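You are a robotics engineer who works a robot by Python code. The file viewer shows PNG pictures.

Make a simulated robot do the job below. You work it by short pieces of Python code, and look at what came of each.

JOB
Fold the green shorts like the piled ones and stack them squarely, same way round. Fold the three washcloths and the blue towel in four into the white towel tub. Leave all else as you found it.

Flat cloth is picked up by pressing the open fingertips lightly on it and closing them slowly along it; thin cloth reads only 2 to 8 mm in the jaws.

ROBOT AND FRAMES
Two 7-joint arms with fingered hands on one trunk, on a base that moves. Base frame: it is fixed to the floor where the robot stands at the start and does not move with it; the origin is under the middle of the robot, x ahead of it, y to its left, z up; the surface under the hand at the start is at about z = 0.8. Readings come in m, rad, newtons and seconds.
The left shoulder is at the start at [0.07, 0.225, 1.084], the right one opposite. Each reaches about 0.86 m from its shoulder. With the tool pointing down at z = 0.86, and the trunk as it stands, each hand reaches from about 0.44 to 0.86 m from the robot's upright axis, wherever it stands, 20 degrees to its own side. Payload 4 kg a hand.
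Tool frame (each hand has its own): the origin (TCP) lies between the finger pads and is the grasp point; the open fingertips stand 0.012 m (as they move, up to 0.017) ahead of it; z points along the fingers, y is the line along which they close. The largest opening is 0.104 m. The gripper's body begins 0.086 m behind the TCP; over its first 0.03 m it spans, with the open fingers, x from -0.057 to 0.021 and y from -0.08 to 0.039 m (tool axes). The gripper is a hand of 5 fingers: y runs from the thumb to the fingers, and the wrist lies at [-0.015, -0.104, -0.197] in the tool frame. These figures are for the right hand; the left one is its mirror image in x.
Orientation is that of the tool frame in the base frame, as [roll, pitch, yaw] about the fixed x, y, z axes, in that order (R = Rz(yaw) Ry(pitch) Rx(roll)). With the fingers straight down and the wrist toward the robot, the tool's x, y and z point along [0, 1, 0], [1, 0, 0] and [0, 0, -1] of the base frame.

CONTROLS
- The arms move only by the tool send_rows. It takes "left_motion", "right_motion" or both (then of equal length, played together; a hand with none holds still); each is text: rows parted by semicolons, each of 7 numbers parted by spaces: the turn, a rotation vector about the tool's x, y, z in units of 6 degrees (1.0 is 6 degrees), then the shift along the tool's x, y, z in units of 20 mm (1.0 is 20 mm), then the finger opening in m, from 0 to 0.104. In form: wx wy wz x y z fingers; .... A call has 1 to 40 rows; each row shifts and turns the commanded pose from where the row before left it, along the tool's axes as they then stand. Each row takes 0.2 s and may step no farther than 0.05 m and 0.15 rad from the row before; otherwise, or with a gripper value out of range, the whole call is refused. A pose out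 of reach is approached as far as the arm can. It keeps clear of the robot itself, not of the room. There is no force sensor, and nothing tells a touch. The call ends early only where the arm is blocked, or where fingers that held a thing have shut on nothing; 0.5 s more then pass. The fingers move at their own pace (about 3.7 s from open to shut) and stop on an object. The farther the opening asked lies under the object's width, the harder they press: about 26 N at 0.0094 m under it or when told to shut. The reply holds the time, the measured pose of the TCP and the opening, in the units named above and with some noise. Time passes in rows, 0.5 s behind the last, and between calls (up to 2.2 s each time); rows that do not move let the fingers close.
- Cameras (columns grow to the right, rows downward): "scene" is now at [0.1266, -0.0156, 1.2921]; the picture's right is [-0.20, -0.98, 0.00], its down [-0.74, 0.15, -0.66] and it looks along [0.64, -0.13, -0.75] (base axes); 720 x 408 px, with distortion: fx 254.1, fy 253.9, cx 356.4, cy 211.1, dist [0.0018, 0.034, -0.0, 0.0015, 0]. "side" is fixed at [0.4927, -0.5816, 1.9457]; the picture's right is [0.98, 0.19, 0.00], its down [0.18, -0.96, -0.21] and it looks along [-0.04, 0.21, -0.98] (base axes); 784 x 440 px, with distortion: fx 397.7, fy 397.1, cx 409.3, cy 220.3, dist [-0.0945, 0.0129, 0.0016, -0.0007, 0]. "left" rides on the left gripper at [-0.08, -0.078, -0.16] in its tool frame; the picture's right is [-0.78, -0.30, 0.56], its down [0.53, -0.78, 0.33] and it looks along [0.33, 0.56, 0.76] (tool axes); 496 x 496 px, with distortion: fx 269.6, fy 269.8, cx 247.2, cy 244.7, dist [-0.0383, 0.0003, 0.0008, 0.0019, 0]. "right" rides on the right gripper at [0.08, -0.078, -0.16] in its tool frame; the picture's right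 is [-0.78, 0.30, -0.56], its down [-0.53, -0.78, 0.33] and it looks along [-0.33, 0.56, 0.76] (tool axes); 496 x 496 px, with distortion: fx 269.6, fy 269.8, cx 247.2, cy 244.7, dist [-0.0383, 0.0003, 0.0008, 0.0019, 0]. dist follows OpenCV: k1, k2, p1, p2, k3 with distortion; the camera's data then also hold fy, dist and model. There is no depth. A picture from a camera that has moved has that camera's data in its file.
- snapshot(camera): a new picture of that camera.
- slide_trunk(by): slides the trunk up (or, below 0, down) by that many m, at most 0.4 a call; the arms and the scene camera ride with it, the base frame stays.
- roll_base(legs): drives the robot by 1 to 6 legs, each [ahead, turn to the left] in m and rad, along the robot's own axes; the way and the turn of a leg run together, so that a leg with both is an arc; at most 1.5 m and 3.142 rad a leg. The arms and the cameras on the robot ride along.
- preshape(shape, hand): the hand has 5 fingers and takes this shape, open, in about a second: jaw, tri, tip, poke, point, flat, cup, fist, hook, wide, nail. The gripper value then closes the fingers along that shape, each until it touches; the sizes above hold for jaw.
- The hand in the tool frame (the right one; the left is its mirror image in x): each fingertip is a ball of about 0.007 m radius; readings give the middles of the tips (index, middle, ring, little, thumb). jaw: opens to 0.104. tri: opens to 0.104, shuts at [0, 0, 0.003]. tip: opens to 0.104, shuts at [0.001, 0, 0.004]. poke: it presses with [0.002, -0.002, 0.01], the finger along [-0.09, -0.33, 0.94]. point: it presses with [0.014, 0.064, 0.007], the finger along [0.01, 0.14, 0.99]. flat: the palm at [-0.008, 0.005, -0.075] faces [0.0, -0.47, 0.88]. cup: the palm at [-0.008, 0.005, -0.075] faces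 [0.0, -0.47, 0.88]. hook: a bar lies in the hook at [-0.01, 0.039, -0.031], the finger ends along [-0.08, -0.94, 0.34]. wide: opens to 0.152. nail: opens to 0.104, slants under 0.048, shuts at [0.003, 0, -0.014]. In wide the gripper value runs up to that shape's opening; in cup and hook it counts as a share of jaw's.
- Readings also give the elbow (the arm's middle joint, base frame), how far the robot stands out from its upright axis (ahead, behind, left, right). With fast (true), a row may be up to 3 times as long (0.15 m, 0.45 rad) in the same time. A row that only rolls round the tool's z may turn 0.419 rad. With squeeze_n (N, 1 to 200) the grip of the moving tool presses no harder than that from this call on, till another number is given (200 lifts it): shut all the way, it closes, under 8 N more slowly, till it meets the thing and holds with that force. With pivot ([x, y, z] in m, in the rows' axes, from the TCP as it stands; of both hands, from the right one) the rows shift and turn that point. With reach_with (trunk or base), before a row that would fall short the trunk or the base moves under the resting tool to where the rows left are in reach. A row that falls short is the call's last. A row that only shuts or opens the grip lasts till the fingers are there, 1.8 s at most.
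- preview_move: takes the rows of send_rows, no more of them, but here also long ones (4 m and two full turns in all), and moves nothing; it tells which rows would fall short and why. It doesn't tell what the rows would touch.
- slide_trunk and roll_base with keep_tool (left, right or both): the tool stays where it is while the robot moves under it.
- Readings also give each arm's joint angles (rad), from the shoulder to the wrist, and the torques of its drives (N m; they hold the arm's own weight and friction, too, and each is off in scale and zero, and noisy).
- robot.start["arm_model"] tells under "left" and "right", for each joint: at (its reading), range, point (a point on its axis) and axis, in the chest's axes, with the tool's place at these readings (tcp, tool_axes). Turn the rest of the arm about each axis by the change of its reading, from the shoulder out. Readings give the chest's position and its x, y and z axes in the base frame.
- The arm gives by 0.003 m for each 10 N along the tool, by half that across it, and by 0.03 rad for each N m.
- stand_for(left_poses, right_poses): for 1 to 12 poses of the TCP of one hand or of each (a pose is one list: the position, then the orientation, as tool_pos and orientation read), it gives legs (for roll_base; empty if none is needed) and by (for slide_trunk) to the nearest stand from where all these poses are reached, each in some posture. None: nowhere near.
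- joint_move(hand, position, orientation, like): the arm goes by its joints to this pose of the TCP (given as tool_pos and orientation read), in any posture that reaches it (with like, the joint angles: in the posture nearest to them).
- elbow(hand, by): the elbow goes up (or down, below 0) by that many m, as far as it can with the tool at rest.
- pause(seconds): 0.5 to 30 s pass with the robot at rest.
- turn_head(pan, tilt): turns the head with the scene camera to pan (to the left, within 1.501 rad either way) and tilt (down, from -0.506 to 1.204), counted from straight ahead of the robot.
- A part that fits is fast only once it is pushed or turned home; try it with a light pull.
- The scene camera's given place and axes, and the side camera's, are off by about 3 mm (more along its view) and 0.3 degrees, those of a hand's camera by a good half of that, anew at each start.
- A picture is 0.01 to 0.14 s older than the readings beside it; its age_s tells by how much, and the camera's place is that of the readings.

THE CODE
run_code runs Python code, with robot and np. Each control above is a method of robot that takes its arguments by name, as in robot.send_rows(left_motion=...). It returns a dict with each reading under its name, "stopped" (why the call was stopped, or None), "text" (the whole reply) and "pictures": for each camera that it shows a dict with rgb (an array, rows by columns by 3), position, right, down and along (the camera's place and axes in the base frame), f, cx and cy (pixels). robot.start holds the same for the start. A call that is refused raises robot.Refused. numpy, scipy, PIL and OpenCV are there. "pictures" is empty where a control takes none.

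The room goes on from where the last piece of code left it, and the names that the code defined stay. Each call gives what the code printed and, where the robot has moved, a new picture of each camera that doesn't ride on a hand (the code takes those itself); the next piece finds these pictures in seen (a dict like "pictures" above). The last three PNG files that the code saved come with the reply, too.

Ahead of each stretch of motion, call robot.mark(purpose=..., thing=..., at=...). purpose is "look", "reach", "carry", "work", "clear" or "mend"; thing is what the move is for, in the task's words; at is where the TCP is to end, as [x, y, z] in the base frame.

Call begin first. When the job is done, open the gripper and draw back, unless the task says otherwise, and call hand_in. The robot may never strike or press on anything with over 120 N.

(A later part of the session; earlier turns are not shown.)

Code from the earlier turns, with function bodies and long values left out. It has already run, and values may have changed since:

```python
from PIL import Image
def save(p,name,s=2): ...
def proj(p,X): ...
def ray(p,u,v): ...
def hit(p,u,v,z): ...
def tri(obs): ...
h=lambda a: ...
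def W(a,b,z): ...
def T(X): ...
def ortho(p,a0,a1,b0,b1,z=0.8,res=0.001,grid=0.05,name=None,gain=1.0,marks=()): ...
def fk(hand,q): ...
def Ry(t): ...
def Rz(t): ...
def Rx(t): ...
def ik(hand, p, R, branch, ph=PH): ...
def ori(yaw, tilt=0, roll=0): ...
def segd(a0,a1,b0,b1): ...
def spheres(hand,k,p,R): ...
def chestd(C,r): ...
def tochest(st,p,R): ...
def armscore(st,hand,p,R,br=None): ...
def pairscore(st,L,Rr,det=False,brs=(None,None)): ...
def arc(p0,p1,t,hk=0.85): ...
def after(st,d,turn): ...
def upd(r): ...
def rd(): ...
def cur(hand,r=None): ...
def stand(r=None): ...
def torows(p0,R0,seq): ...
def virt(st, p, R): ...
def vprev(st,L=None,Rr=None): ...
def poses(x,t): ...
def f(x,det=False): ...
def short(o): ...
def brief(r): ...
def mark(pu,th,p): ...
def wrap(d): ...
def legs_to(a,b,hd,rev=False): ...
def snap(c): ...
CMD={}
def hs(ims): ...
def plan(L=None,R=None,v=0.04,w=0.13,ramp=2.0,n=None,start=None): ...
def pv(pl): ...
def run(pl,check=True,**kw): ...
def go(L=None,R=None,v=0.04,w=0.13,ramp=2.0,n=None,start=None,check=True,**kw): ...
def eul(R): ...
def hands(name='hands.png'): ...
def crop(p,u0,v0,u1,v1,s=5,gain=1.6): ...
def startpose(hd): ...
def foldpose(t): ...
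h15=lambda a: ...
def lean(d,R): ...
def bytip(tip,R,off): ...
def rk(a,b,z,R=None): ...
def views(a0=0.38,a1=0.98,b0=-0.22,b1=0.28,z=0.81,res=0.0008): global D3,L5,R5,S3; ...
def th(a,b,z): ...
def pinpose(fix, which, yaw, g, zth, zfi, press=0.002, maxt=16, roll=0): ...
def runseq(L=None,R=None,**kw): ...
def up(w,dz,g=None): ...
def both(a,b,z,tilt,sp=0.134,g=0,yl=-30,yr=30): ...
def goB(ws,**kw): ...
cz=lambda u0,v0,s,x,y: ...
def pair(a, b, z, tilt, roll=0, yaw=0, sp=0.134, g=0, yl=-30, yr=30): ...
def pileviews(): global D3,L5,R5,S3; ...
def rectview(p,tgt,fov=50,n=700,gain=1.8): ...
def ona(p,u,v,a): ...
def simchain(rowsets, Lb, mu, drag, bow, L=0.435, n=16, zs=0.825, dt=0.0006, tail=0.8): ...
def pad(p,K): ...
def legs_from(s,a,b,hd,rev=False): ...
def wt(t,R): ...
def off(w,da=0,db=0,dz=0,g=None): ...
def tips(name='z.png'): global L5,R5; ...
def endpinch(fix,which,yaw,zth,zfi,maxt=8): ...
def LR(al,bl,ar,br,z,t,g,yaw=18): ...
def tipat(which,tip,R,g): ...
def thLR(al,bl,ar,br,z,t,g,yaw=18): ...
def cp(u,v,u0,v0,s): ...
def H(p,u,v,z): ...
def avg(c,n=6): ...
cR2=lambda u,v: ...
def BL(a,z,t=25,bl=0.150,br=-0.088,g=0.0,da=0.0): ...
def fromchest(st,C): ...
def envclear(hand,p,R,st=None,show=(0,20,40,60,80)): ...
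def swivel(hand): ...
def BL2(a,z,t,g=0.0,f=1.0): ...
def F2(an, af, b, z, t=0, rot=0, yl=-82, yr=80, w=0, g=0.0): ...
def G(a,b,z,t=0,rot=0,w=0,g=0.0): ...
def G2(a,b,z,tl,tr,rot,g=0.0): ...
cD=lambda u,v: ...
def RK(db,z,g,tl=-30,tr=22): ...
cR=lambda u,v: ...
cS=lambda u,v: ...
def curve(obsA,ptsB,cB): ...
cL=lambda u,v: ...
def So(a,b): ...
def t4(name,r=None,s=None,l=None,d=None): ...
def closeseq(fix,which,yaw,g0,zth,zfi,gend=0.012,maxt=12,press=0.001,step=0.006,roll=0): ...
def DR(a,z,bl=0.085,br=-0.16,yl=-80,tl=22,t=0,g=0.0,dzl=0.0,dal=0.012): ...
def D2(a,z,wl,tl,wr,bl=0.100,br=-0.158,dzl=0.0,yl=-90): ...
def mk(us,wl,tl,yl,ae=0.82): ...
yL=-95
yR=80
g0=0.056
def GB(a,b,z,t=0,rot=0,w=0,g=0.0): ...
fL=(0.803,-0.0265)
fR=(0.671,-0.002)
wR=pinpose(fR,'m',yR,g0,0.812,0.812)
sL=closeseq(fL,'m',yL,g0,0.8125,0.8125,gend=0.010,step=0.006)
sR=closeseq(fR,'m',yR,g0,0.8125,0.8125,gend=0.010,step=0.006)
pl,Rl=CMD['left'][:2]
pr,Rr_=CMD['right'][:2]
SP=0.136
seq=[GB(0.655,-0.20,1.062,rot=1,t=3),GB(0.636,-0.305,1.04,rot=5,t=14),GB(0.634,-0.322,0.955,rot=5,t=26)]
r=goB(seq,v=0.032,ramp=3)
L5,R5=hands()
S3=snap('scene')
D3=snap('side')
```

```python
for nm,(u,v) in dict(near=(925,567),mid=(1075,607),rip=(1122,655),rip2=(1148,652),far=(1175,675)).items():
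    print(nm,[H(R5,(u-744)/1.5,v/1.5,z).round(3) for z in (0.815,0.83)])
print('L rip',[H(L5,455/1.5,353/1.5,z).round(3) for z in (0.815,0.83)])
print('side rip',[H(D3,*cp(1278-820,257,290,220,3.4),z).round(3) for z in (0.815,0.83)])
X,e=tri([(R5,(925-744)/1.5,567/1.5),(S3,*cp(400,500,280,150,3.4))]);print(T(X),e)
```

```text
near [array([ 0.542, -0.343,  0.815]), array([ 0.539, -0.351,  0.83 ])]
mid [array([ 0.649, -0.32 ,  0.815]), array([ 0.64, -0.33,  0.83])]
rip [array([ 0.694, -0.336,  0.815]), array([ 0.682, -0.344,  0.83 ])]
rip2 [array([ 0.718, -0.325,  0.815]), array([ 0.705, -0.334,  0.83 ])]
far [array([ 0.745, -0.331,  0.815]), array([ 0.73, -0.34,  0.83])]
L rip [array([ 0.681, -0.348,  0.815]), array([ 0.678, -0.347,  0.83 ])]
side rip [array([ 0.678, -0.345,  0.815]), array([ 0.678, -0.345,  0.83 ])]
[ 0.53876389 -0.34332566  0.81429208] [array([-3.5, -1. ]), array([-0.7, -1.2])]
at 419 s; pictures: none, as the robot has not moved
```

```python
seq=[GB(0.634,-0.303,0.948,rot=5,t=30),GB(0.634,-0.308,0.934,rot=5,t=33),GB(0.637,-0.345,0.924,rot=5,t=35),GB(0.640,-0.388,0.897,rot=5,t=33),GB(0.643,-0.42,0.862,rot=5,t=30),GB(0.644,-0.436,0.831,rot=5,t=26)]
st=stand()
for s in seq[2:]: print(envclear('left',s[0][0],s[0][1],show=(60,80)),envclear('right',s[1][0],s[1][1],show=(40,60,80)))
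print(pv(plan(L=[x[0] for x in seq],R=[x[1] for x in seq],v=0.018)))
r=goB(seq[:4],v=0.018)
L5,R5=hands()
S3=snap('scene');D3=snap('side');Image.fromarray(hs([crop(S3,280,150,520,370,3.4,1.2),crop(D3,290,220,510,440,3.4,1.2)])).save('s.png')
```

```text
([(60, 0.112, 0.159), (80, 0.112, 0.159)], 'cam', 0.222, 0.266) ([(40, 0.084, 0.133), (60, 0.086, 0.136), (80, 0.086, 0.136)], 'cam', 0.106, 0.18)
([(60, 0.091, 0.133), (80, 0.091, 0.133)], 'cam', 0.2, 0.24) ([(40, 0.066, 0.112), (60, 0.066, 0.112), (80, 0.066, 0.112)], 'cam', 0.084, 0.159)
([(60, 0.066, 0.1), (80, 0.066, 0.1)], 'cam', 0.172, 0.206) ([(40, 0.044, 0.08), (60, 0.044, 0.08), (80, 0.044, 0.08)], 'cam', 0.057, 0.132)
([(60, 0.049, 0.071), (80, 0.049, 0.071)], 'cam', 0.149, 0.176) ([(40, 0.031, 0.053), (60, 0.031, 0.053), (80, 0.031, 0.053)], 'cam', 0.036, 0.111)
(14, ['every row is in reach'])
t 422.4 stopped None stand [0.267, -0.104, -25.423, 1.224]
  left [0.7077, -0.3822, 0.8973] y [0.16, -0.82, -0.54] z [-0.05, 0.54, -0.84] g 0.0044 el [0.71, -0.1, 1.2]
     q [1.525, -0.042, -1.857, 1.134, 1.59, -1.236, 0.227] tq [18.17, 0.77, 6.47, -0.2, -0.79, 0.07, 0.04]
  right [0.5721, -0.3942, 0.8977] y [-0.08, 0.83, 0.55] z [-0.05, 0.54, -0.84] g 0.008 el [0.3, -0.62, 1.07]
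     q [0.846, 0.813, -1.162, 1.489, 2.346, -1.433, -1.714] tq [20.65, 6.45, 4.53, 3.11, 0.85, -0.22, -0.07]
   err left [0.0, -0.1, 0.3] mm 0.28 deg
   err right [-0.1, -0.3, 0.7] mm 0.25 deg
at 422 s; pictures: scene, side, hands.png, s.png
```

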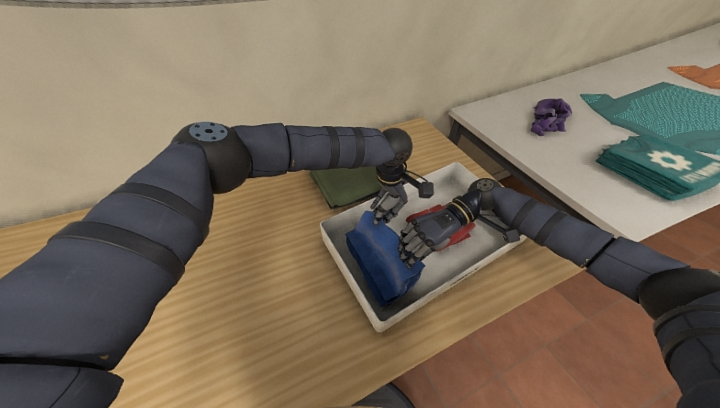

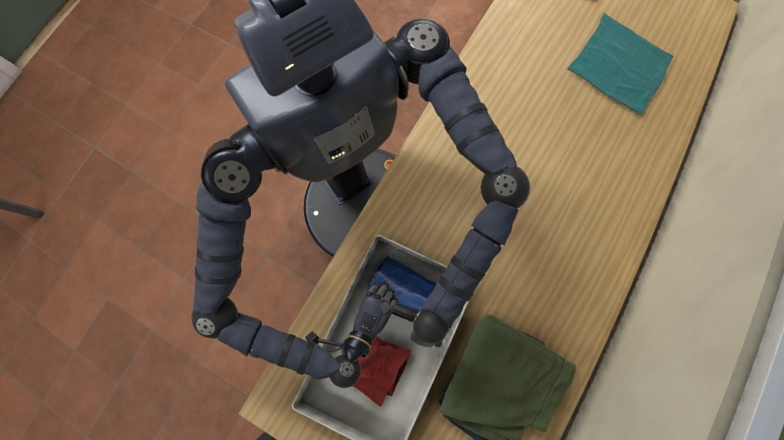

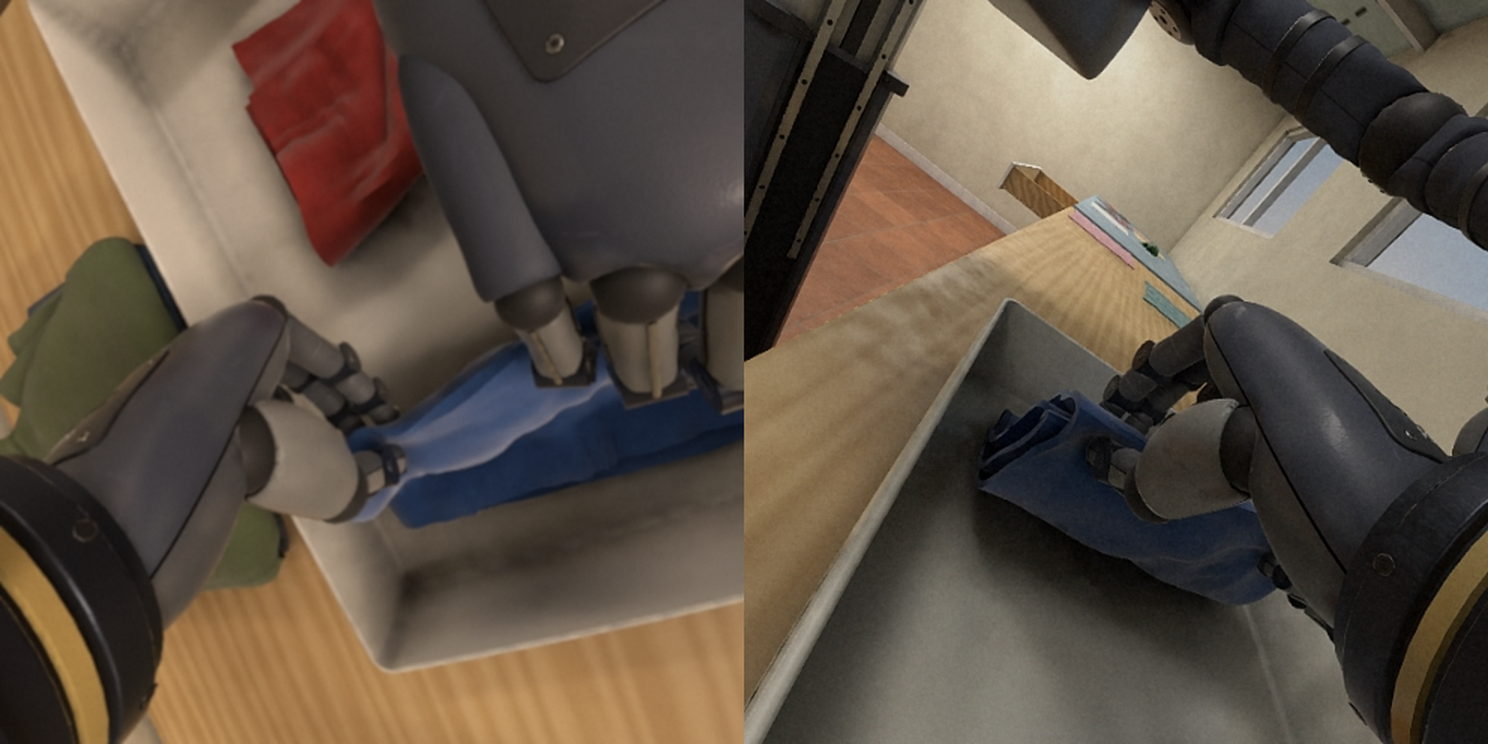

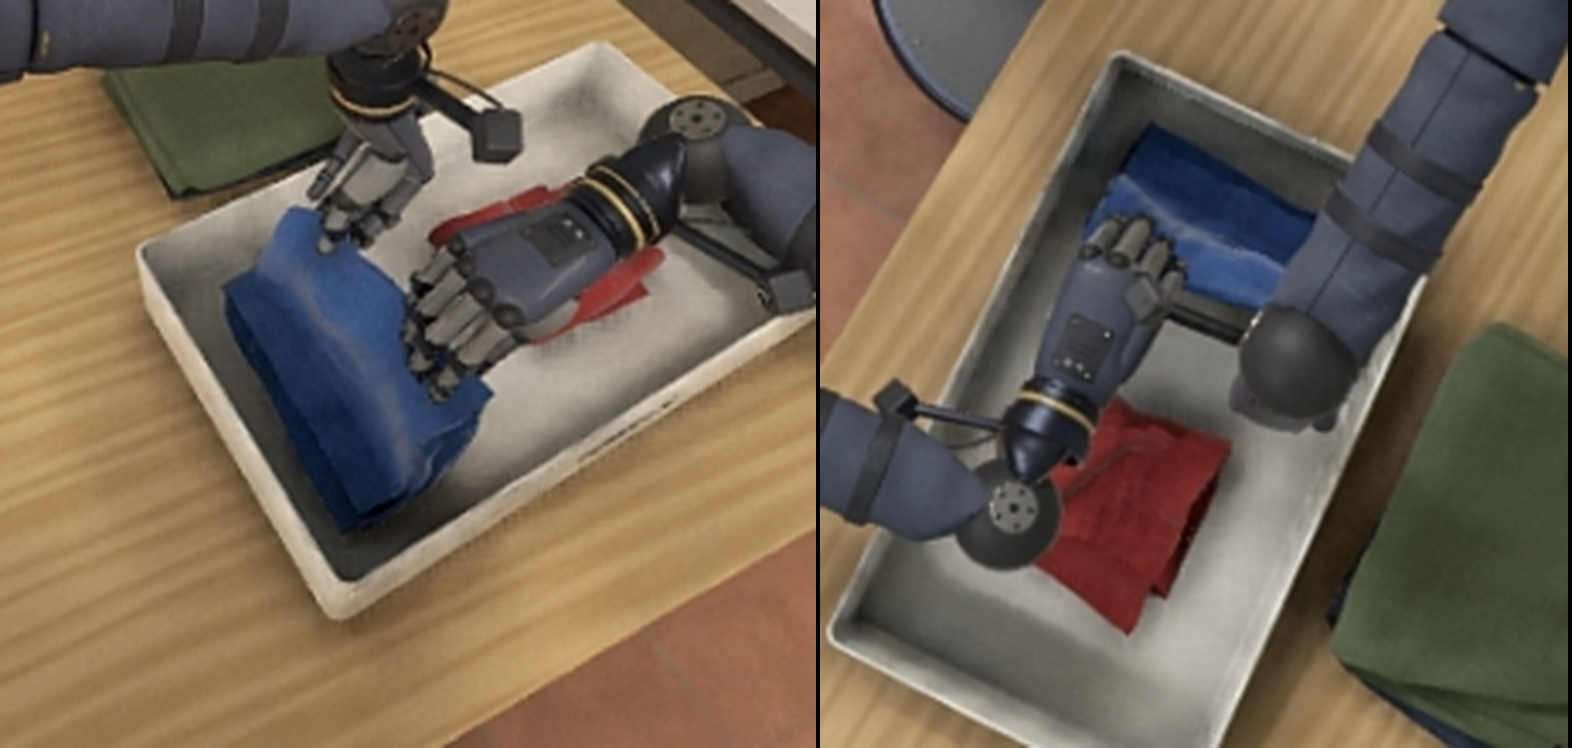

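```python
r=goB([GB(0.643,-0.42,0.862,rot=5,t=32),GB(0.644,-0.436,0.832,rot=5,t=30)],v=0.018)
L5,R5=hands()
S3=snap('scene');D3=snap('side');Image.fromarray(hs([crop(S3,280,150,520,370,3.4,1.2),crop(D3,290,220,510,440,3.4,1.2)])).save('s.png')
```

```text
t 424.2 stopped None stand [0.267, -0.104, -25.427, 1.224]
  left [0.7115, -0.4302, 0.8326] y [0.17, -0.85, -0.5] z [-0.05, 0.5, -0.86] g 0.004 el [0.66, -0.14, 1.13]
     q [1.262, -0.206, -1.637, 0.771, 1.304, -1.237, 0.065] tq [17.58, -2.1, 4.63, 1.69, -0.81, 0.26, 0.01]
  right [0.5763, -0.4424, 0.8328] y [-0.08, 0.86, 0.5] z [-0.05, 0.5, -0.86] g 0.008 el [0.32, -0.61, 1.06]
     q [0.827, 0.744, -1.19, 1.21, 2.285, -1.536, -1.906] tq [19.16, 6.3, 3.45, 2.23, 0.37, -0.26, -0.06]
   err left [-0.2, -0.1, 0.6] mm 0.39 deg
   err right [0.0, -0.5, 0.8] mm 0.38 deg
at 424 s; pictures: scene, side, hands.png, s.png
```

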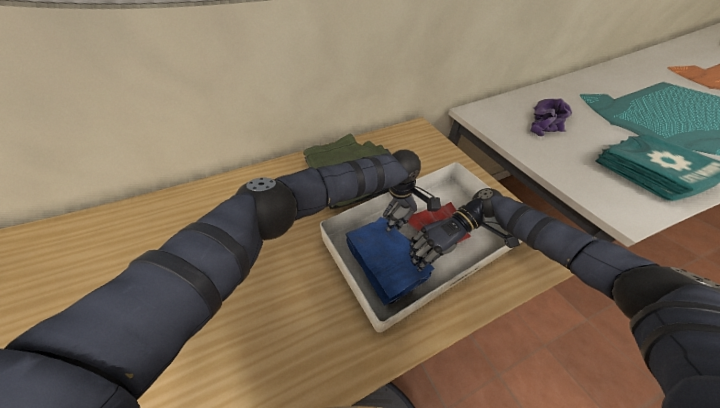

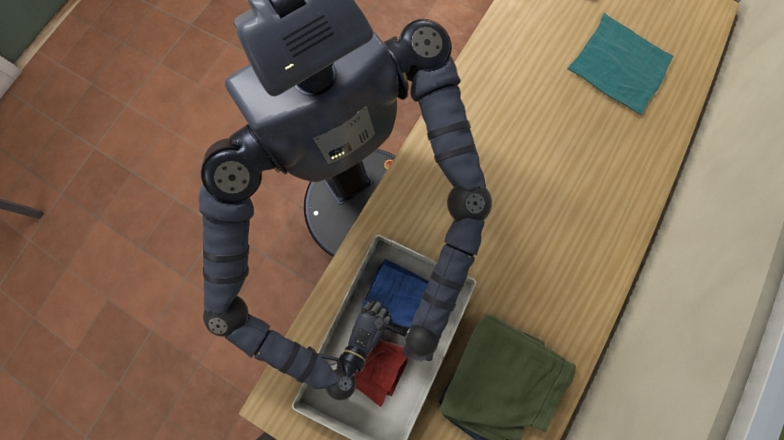

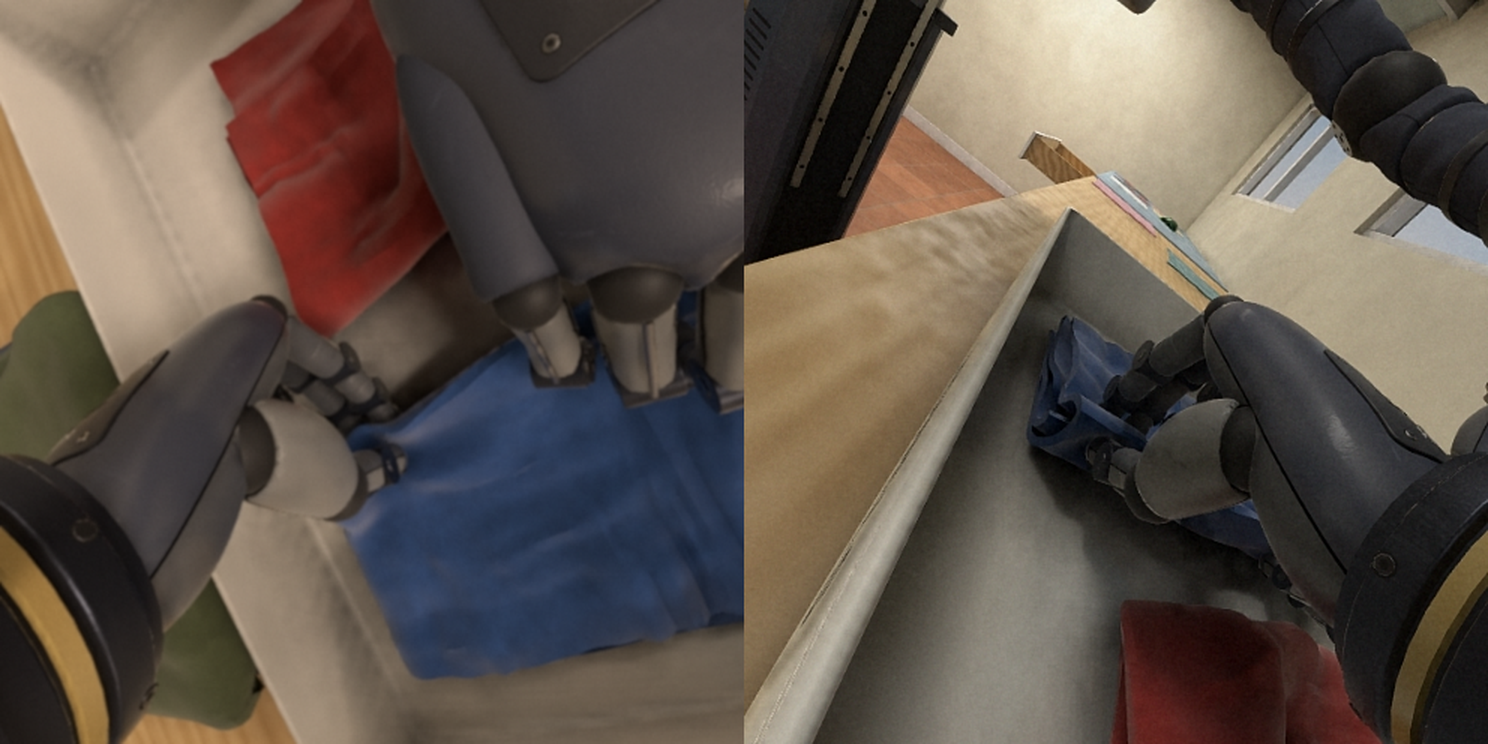

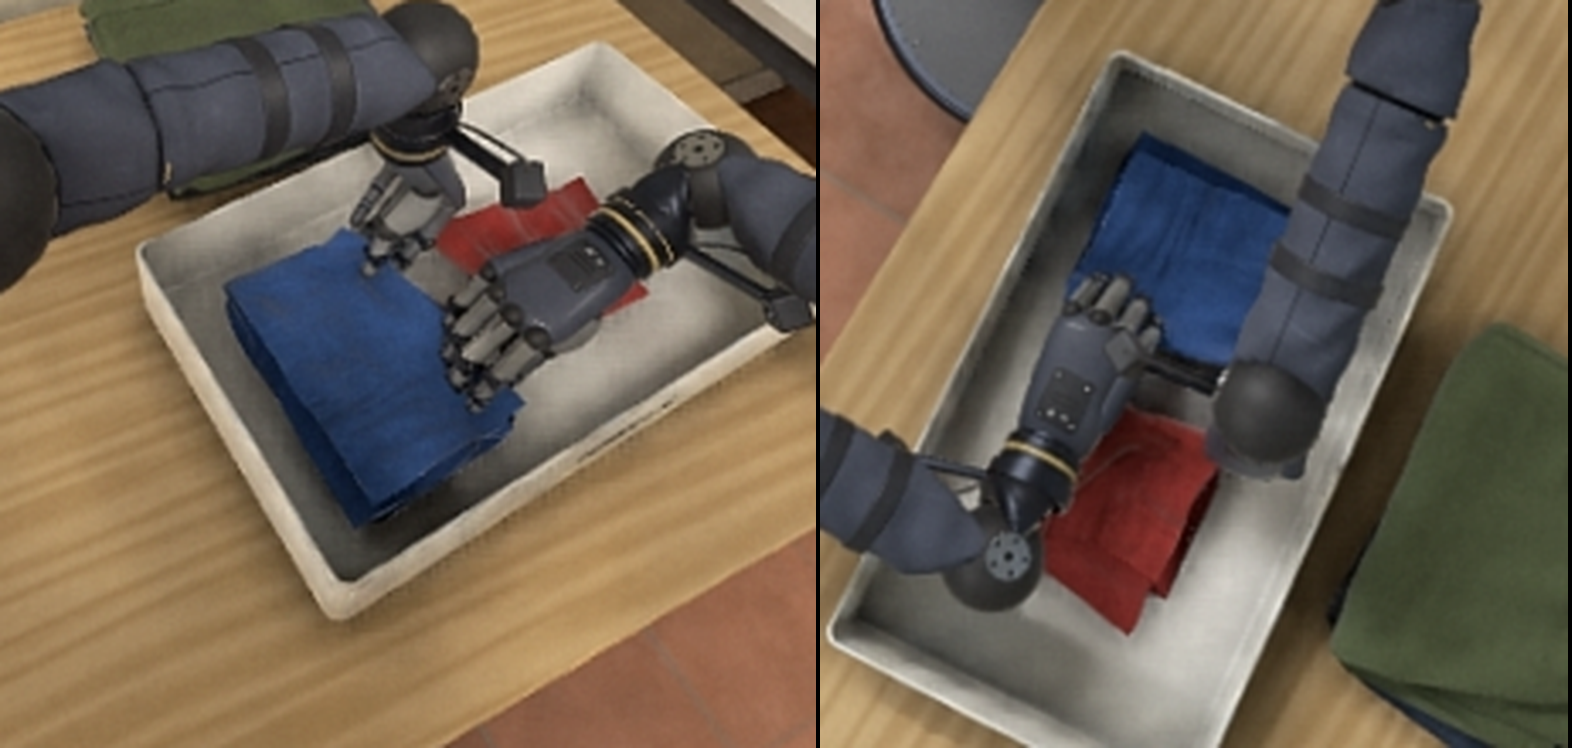

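```python
pl,Rl=CMD['left'][:2];pr,Rr_=CMD['right'][:2]
mark('clear','blue towel',(0.56,-0.50,1.03))
g=0.034
r=runseq(L=[(pl,Rl,g)]*3,R=[(pr,Rr_,g)]*3)
zl=Rl[:,2];zr=Rr_[:,2]
seq=[[(pl-zl*0.028,Rl,g),(pr-zr*0.028,Rr_,g)],
     [((0.712,-0.43,0.915),Rz(np.radians(5))@lean(22,ori(-85)),0.045),((0.572,-0.468,0.915),Rz(np.radians(5))@lean(24,ori(86)),0.045)],
     [((0.70,-0.33,0.99),lean(6,ori(-72)),0.055),((0.575,-0.475,0.99),lean(10,ori(62)),0.055)]]
print(pv(plan(L=[x[0] for x in seq],R=[x[1] for x in seq],v=0.03)))
r=goB(seq,v=0.03)
L5,R5=hands()
S3=snap('scene');D3=snap('side');Image.fromarray(hs([crop(S3,280,150,520,370,3.4,1.2),crop(D3,290,220,510,440,3.4,1.2)])).save('s.png')
```

```text
t 425.5 stopped None stand [0.267, -0.105, -25.423, 1.224]
  left [0.7124, -0.4301, 0.8321] y [0.17, -0.85, -0.5] z [-0.05, 0.5, -0.86] g 0.0348 el [0.66, -0.14, 1.13]
     q [1.262, -0.204, -1.639, 0.773, 1.304, -1.236, 0.066] tq [17.56, -3.73, 5.43, 1.75, -0.34, 0.26, 0.06]
  right [0.5759, -0.4432, 0.8323] y [-0.08, 0.86, 0.5] z [-0.04, 0.5, -0.87] g 0.0356 el [0.32, -0.61, 1.06]
     q [0.826, 0.749, -1.189, 1.22, 2.281, -1.529, -1.908] tq [21.89, 5.65, 4.32, 2.52, 0.89, -0.17, -0.09]
   err left [0.7, -0.0, 0.1] mm 0.39 deg
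   err right [-0.4, -1.2, 0.3] mm 0.37 deg
(10, ['every row is in reach'])
t 428.0 stopped None stand [0.267, -0.105, -25.431, 1.224]
  left [0.6999, -0.3306, 0.9903] y [0.31, -0.94, -0.1] z [-0.0, 0.1, -0.99] g 0.054 el [0.75, 0.05, 1.18]
     q [1.422, 0.456, -1.485, 1.892, 1.1, -1.206, 0.663] tq [15.61, -0.42, 8.06, 1.61, -0.69, 0.49, 0.02]
  right [0.575, -0.4755, 0.9901] y [0.47, 0.87, 0.15] z [-0.0, 0.17, -0.98] g 0.0536 el [0.23, -0.66, 1.16]
     q [1.084, 1.143, -1.145, 1.874, 2.059, -1.155, -0.951] tq [17.86, 5.61, 5.59, 0.78, 0.66, 0.65, -0.09]
   err left [-0.1, -0.6, 0.3] mm 0.36 deg
   err right [0.0, -0.5, 0.1] mm 0.17 deg
at 428 s; pictures: scene, side, hands.png, s.png
```

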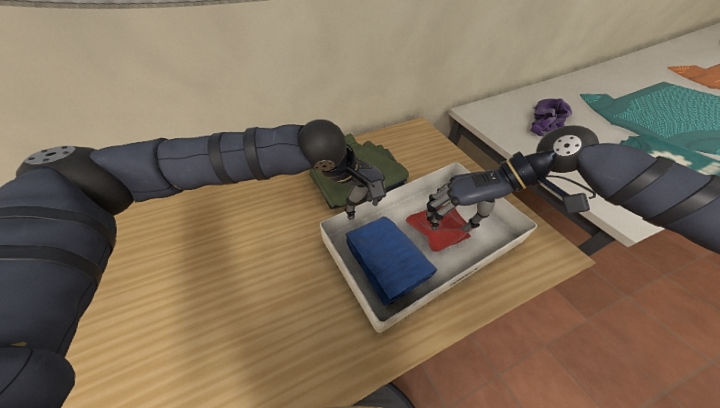

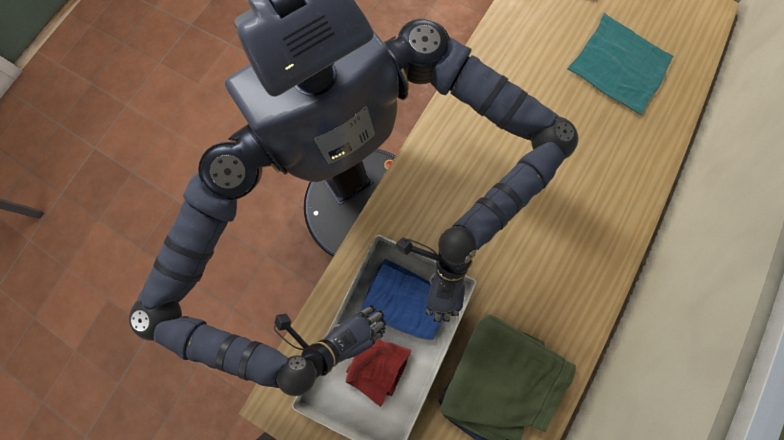

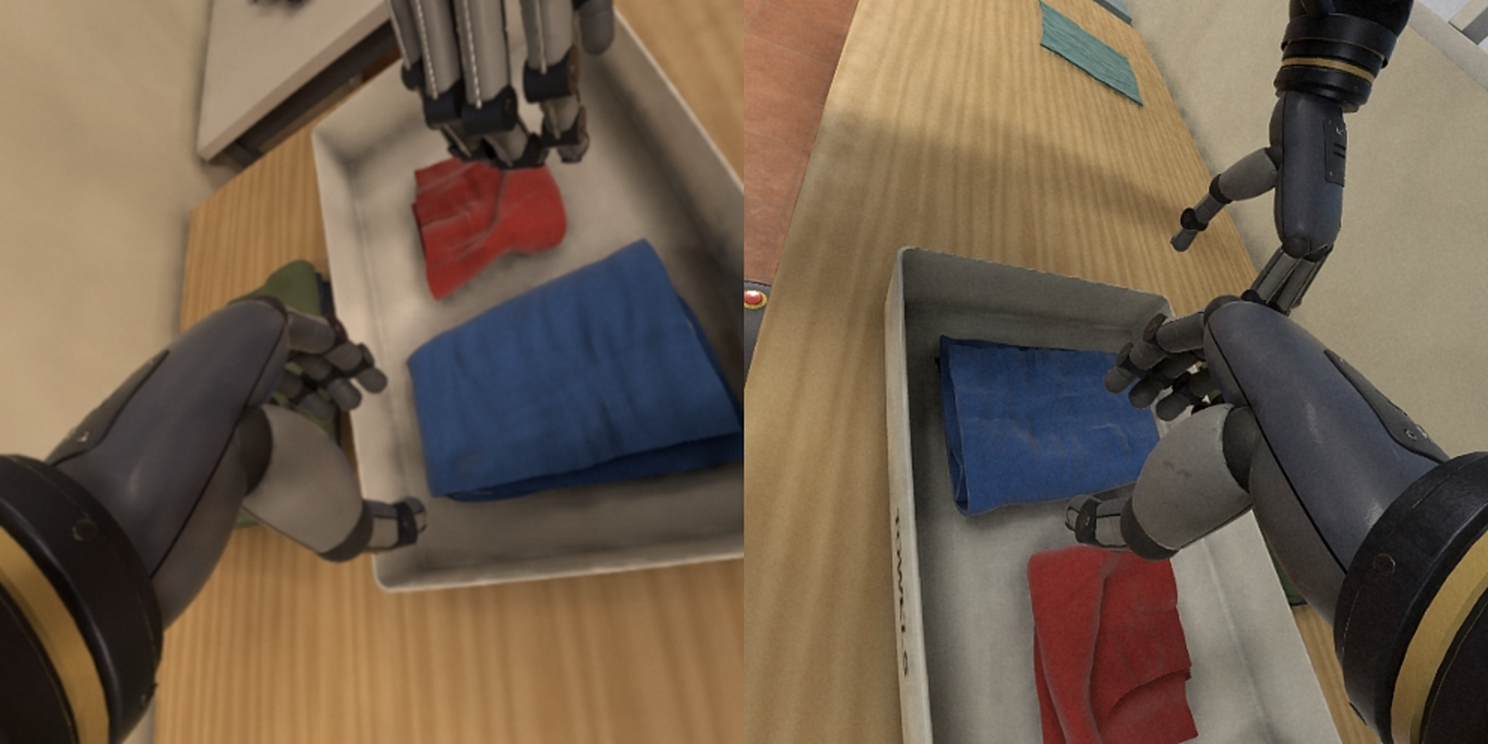

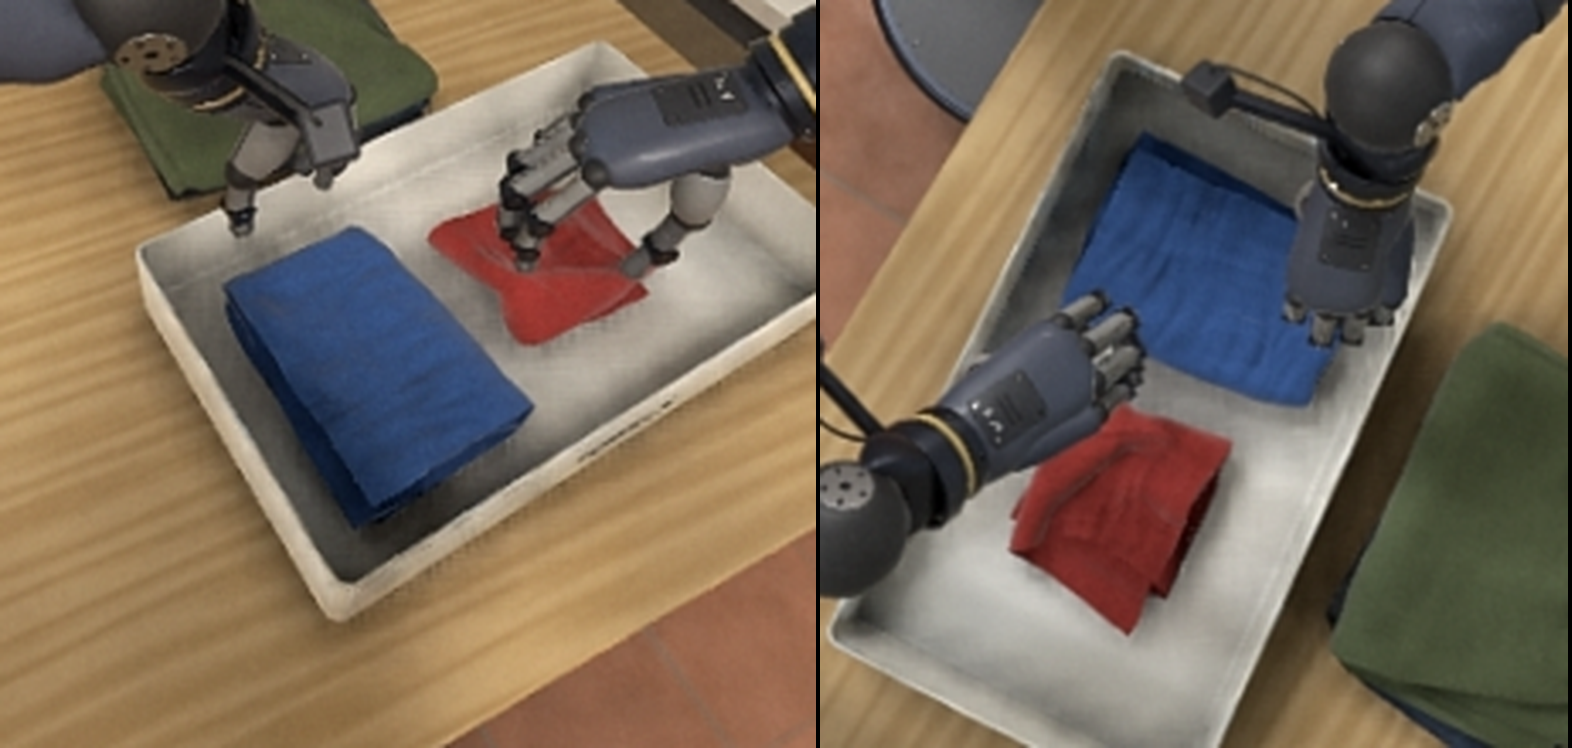

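```python
R5=avg('right',5);L5=avg('left',5);D3=avg('side',6);S3=avg('scene',5)
Image.fromarray(hs([crop(R5,170,350,320,496,5,1.9),crop(L5,260,90,390,210,6,1.4)])).save('z.png')
Image.fromarray(hs([ortho(D3,0.53,0.79,-0.72,-0.44,z=0.82,res=0.00038,gain=1.5),ortho(R5,0.53,0.79,-0.72,-0.44,z=0.82,res=0.00038,gain=1.9)])).save('o1.png')
```

```text
at 428 s; pictures: z.png, o1.png
```

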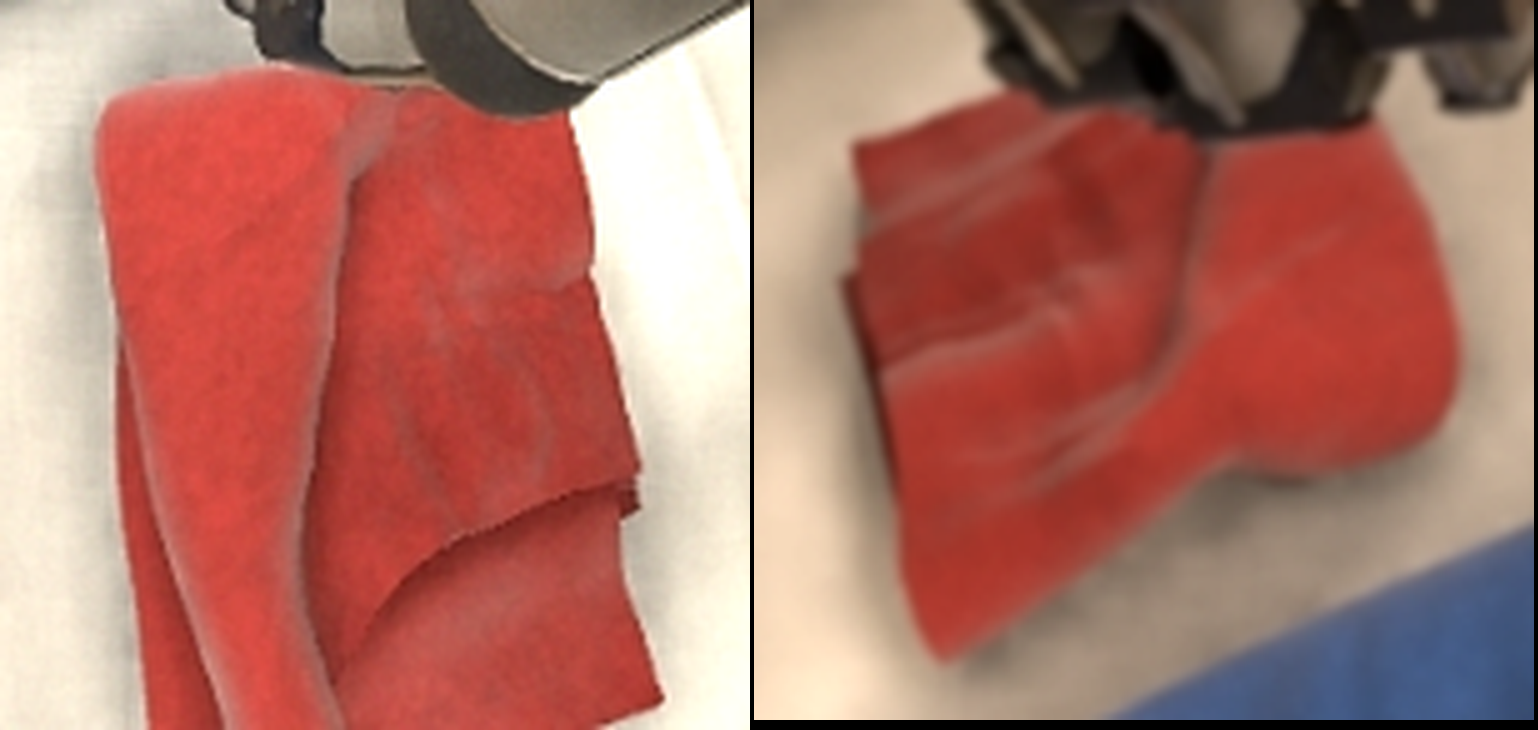

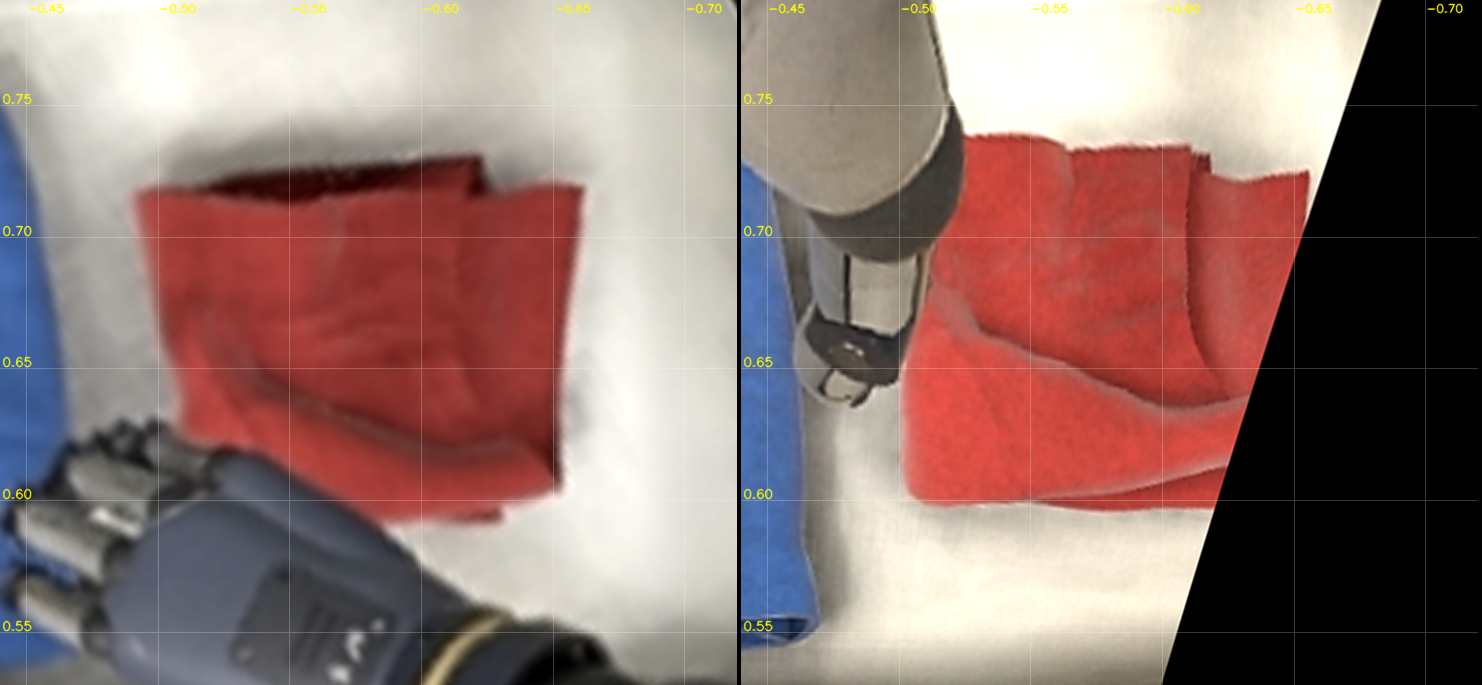

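```python
uvD=proj(D3,W(0.7193,-0.6623,0.82))
X,e=tri([(R5,*cp(663,700,170,350,5)),(L5,*cp(853-754,145,260,90,6)),(D3,*uvD)]);print('inner',T(X).round(4),e)
X,e=tri([(R5,*cp(638,511,170,350,5)),(L5,*cp(841-754,275,260,90,6)),(D3,*proj(D3,W(0.731,-0.623,0.82)))]);print('bottom',T(X).round(4),e)
X,e=tri([(R5,*cp(640,467,170,350,5)),(L5,*cp(860-754,245,260,90,6))]);print('outer',T(X).round(4),e)
st=stand()
for yaw in (-20,-10,0,15):
    w=pinpose((0.695,-0.645),'t',yaw,0.036,0.814,0.811)
    x=armscore(st,'right',w[0],w[1]);print(yaw,None if x is None else x[0].max().round(3),envclear('right',w[0],w[1],show=(40,60,80)))
for p,R in (((0.68,-0.6,1.2),ori(0,30)),((0.68,-0.5,1.28),ori(10,50)),((0.70,-0.25,1.29),ori(15,60)),((0.72,-0.12,1.26),ori(20,60)),((0.72,-0.12,1.26),ori(20,30)),((0.72,-0.12,1.26),ori(50,60))):
    x=armscore(st,'right',np.array(p),R);print(p,None if x is None else x[0].max().round(3))
```

```text
inner [ 0.7224 -0.658   0.8188] [array([-2. ,  2.9]), array([-0.7, -1.9]), array([ 1.8, -1. ])]
bottom [ 0.7339 -0.6213  0.8131] [array([-1.5,  1.2]), array([-0.3, -1.7]), array([ 1.4, -0.6])]
outer [ 0.7208 -0.6059  0.8344] [array([-1.6, -0.5]), array([-1.2, -0.5])]
-20 0.125 ([(40, 0.055, 0.055), (60, 0.055, 0.055), (80, 0.055, 0.055)], 'cam', 0.131, 0.147)
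-10 0.125 ([(40, 0.056, 0.055), (60, 0.056, 0.055), (80, 0.056, 0.055)], 'cam', 0.144, 0.147)
0 0.124 ([(40, 0.058, 0.055), (60, 0.058, 0.055), (80, 0.058, 0.055)], 'cam', 0.139, 0.147)
15 0.122 ([(40, 0.06, 0.055), (60, 0.06, 0.055), (80, 0.06, 0.055)], 'cam', 0.124, 0.147)
(0.68, -0.6, 1.2) 0.11
(0.68, -0.5, 1.28) 0.068
(0.7, -0.25, 1.29) 0.02
(0.72, -0.12, 1.26) 0.044
(0.72, -0.12, 1.26) 0.05
(0.72, -0.12, 1.26) 0.086
at 428 s; pictures: none, as the robot has not moved
```

```python
fix=(0.697,-0.640);yaw=-12;g0=0.036
w=pinpose(fix,'t',yaw,g0,0.8145,0.812,press=0.001)
mark('mend','red washcloth',w[0])
Lw=[((0.69,-0.2,1.0),ori(-62,5),0.05),((0.67,-0.02,1.0),ori(-55,15),0.05),((0.66,0.06,1.0),ori(-50,20),0.05),((0.66,0.07,1.0),ori(-50,20),0.05)]
Rw=[((0.63,-0.56,0.97),ori(32,0,4),g0),(w[0]+[-0.008,0.006,0.085],ori(-6,0),g0),up(w,0.03),w]
r=go(L=Lw,R=Rw,v=0.04)
tips()
```

```text
NOT RUN 15 ['left hand would fall short: row 7, 8, 9, 10, 11, 12, 13, 14 (row 7: joint 4 at its end (1 is at the shoulder); short by 0.005 m and 0.0 rad; the last pose is in reach with the trunk moved by 0.1 m; with reach_with the robot looks for a place from which the rows are in reach)']
Traceback (most recent call last):
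  File "code198", line 6, in <module>
    r=go(L=Lw,R=Rw,v=0.04)
  File "code17", line 44, in go
    def go(L=None,R=None,v=0.04,w=0.13,ramp=2.0,n=None,start=None,check=True,**kw): return run(plan(L,R,v,w,ramp,n,start),check,**kw)
                                                                                           ~~~^^^^^^^^^^^^^^^^^^^^^^^^^^^^^^^^^^^^^^^
  File "code17", line 34, in run
    if not o[0].startswith('every'): print('NOT RUN',n,o);raise RuntimeError('preview')
                                                          ^^^^^^^^^^^^^^^^^^^^^^^^^^^^^
RuntimeError: preview
at 428 s; pictures: scene, side
```

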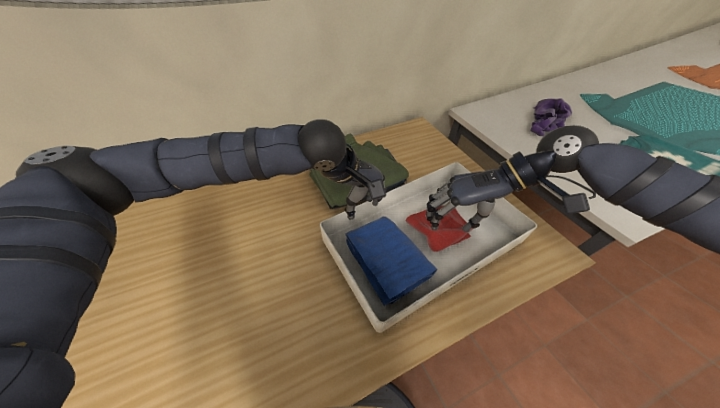

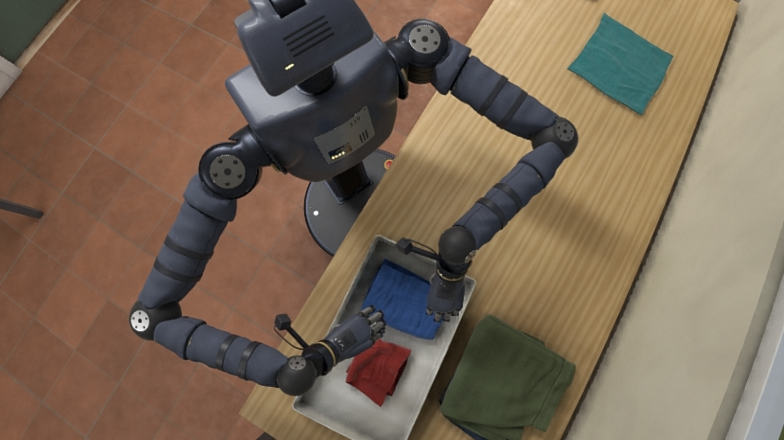

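```python
Lw=[((0.73,-0.22,1.0),ori(-64,5),0.05),((0.78,-0.06,1.0),ori(-55,15),0.05),((0.80,0.02,1.0),ori(-50,20),0.05),((0.80,0.025,1.0),ori(-50,20),0.05)]
r=go(L=Lw,R=Rw,v=0.04)
tips()
```

```text
t 431.5 stopped None stand [0.267, -0.104, -25.431, 1.224]
  left [0.7988, 0.0257, 1.0012] y [0.61, -0.72, 0.34] z [0.22, -0.26, -0.94] g 0.0502 el [0.51, 0.39, 1.25]
     q [1.157, 1.824, -1.504, 2.292, 1.197, -0.267, 0.257] tq [3.4, 4.53, 6.29, 1.8, -0.41, 0.92, 0.12]
  right [0.7223, -0.6451, 0.8187] y [0.98, -0.21, -0.03] z [-0.03, 0.01, -1.0] g 0.0354 el [0.33, -0.63, 1.11]
     q [1.056, 0.819, -1.386, 1.299, 1.058, -0.703, 0.382] tq [21.36, 5.29, 4.18, 1.03, -0.03, 0.63, -0.14]
   err left [-1.2, 0.7, 1.2] mm 0.31 deg
   err right [0.3, 0.2, 3.0] mm 0.03 deg
at 431 s; pictures: scene, side, z.png
```

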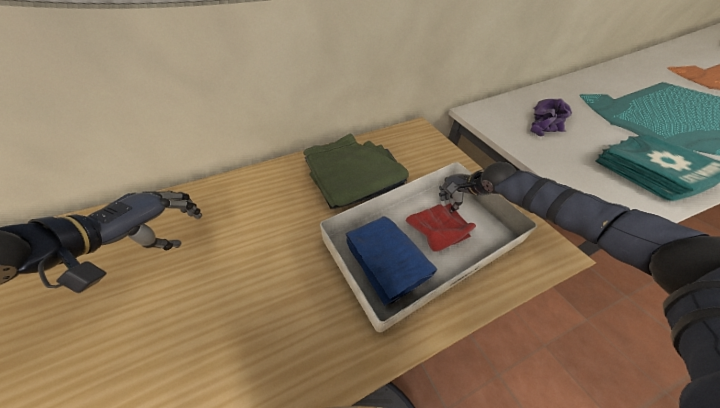

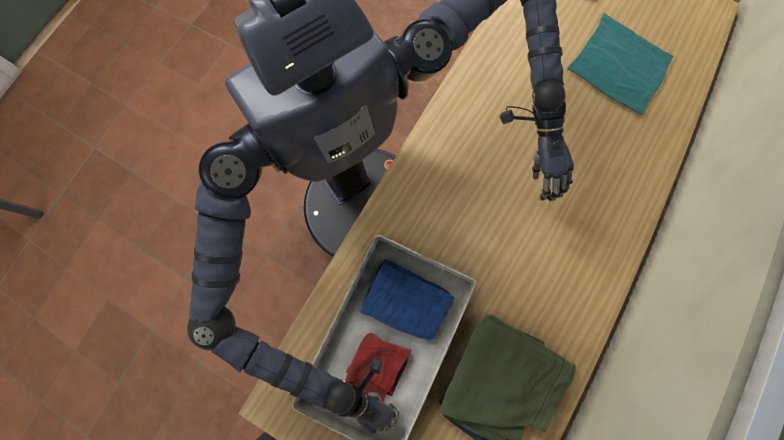

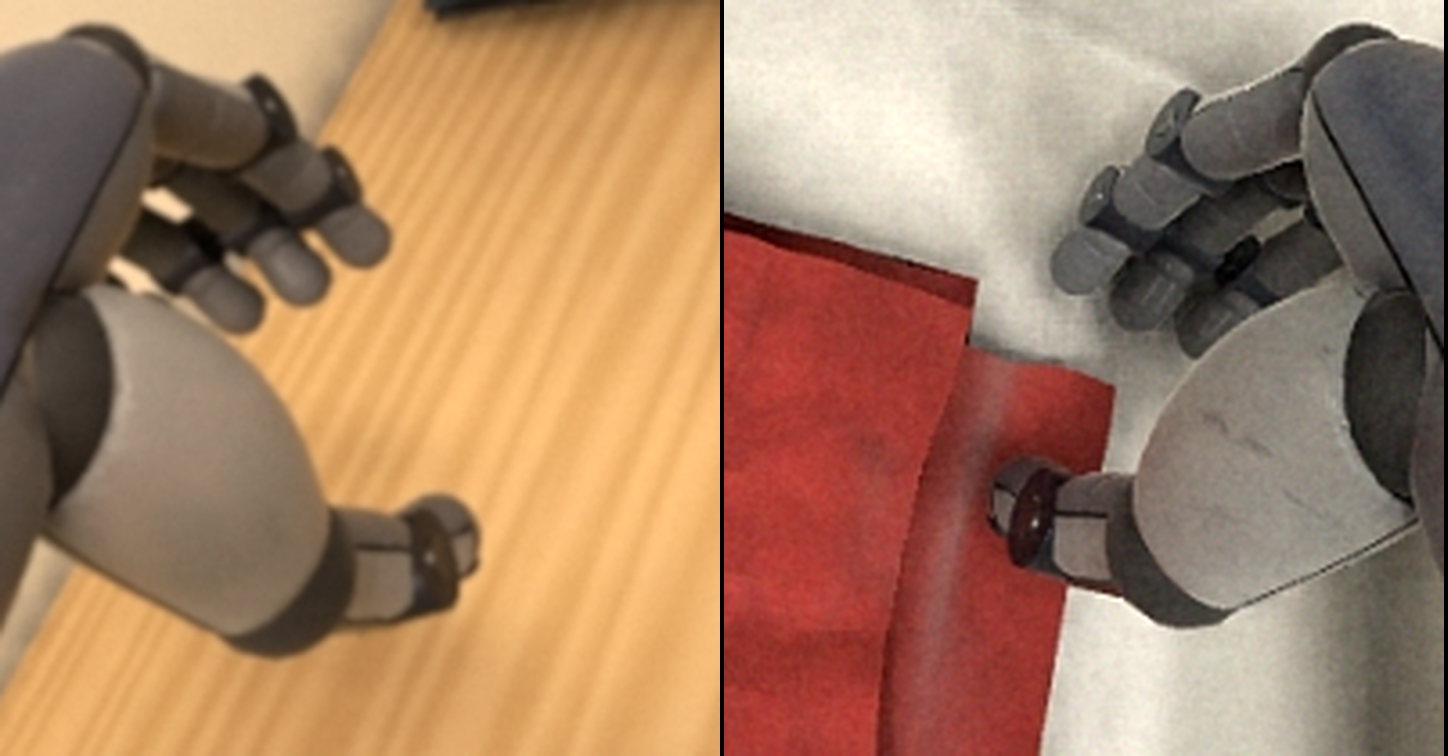

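```python
r=runseq(R=closeseq(fix,'t',yaw,g0,0.816,0.8135,gend=0.008,maxt=12))
tips()
print([l for l in r['text'].split('\n') if 'tip' in l][:4])
```

```text
t 433.1 stopped None stand [0.267, -0.104, -25.431, 1.224]
  left [0.7989, 0.0251, 1.0014] y [0.61, -0.72, 0.34] z [0.22, -0.26, -0.94] g 0.0502 el [0.51, 0.39, 1.25]
     q [1.157, 1.824, -1.503, 2.292, 1.199, -0.269, 0.258] tq [2.75, 4.71, 6.12, 1.71, -0.48, 1.1, 0.08]
  right [0.7085, -0.6427, 0.8206] y [0.98, -0.21, -0.06] z [-0.06, 0.01, -1.0] g 0.0014 el [0.32, -0.64, 1.11]
     q [1.058, 0.848, -1.388, 1.347, 1.059, -0.745, 0.396] tq [23.64, 5.63, 5.11, 1.89, -0.06, 0.86, -0.13]
   err right [0.0, -0.2, 1.4] mm 0.4 deg
['left_fingertips: [[-0.0063, 0.0322, 0.0041], [0.0107, 0.0318, 0.0039], [0.0268, 0.0328, -0.0005], [0.0427, 0.0337, -0.0121], [0.0005, -0.0333, 0.0028]]', 'right_fingertips: [[0.0057, 0.008, 0.0035], [-0.0117, 0.0061, 0.0041], [-0.0284, 0.0037, -0.0004], [-0.0437, 0.0035, -0.0117], [-0.001, -0.011, 0.0027]]']
at 433 s; pictures: scene, side, z.png
```

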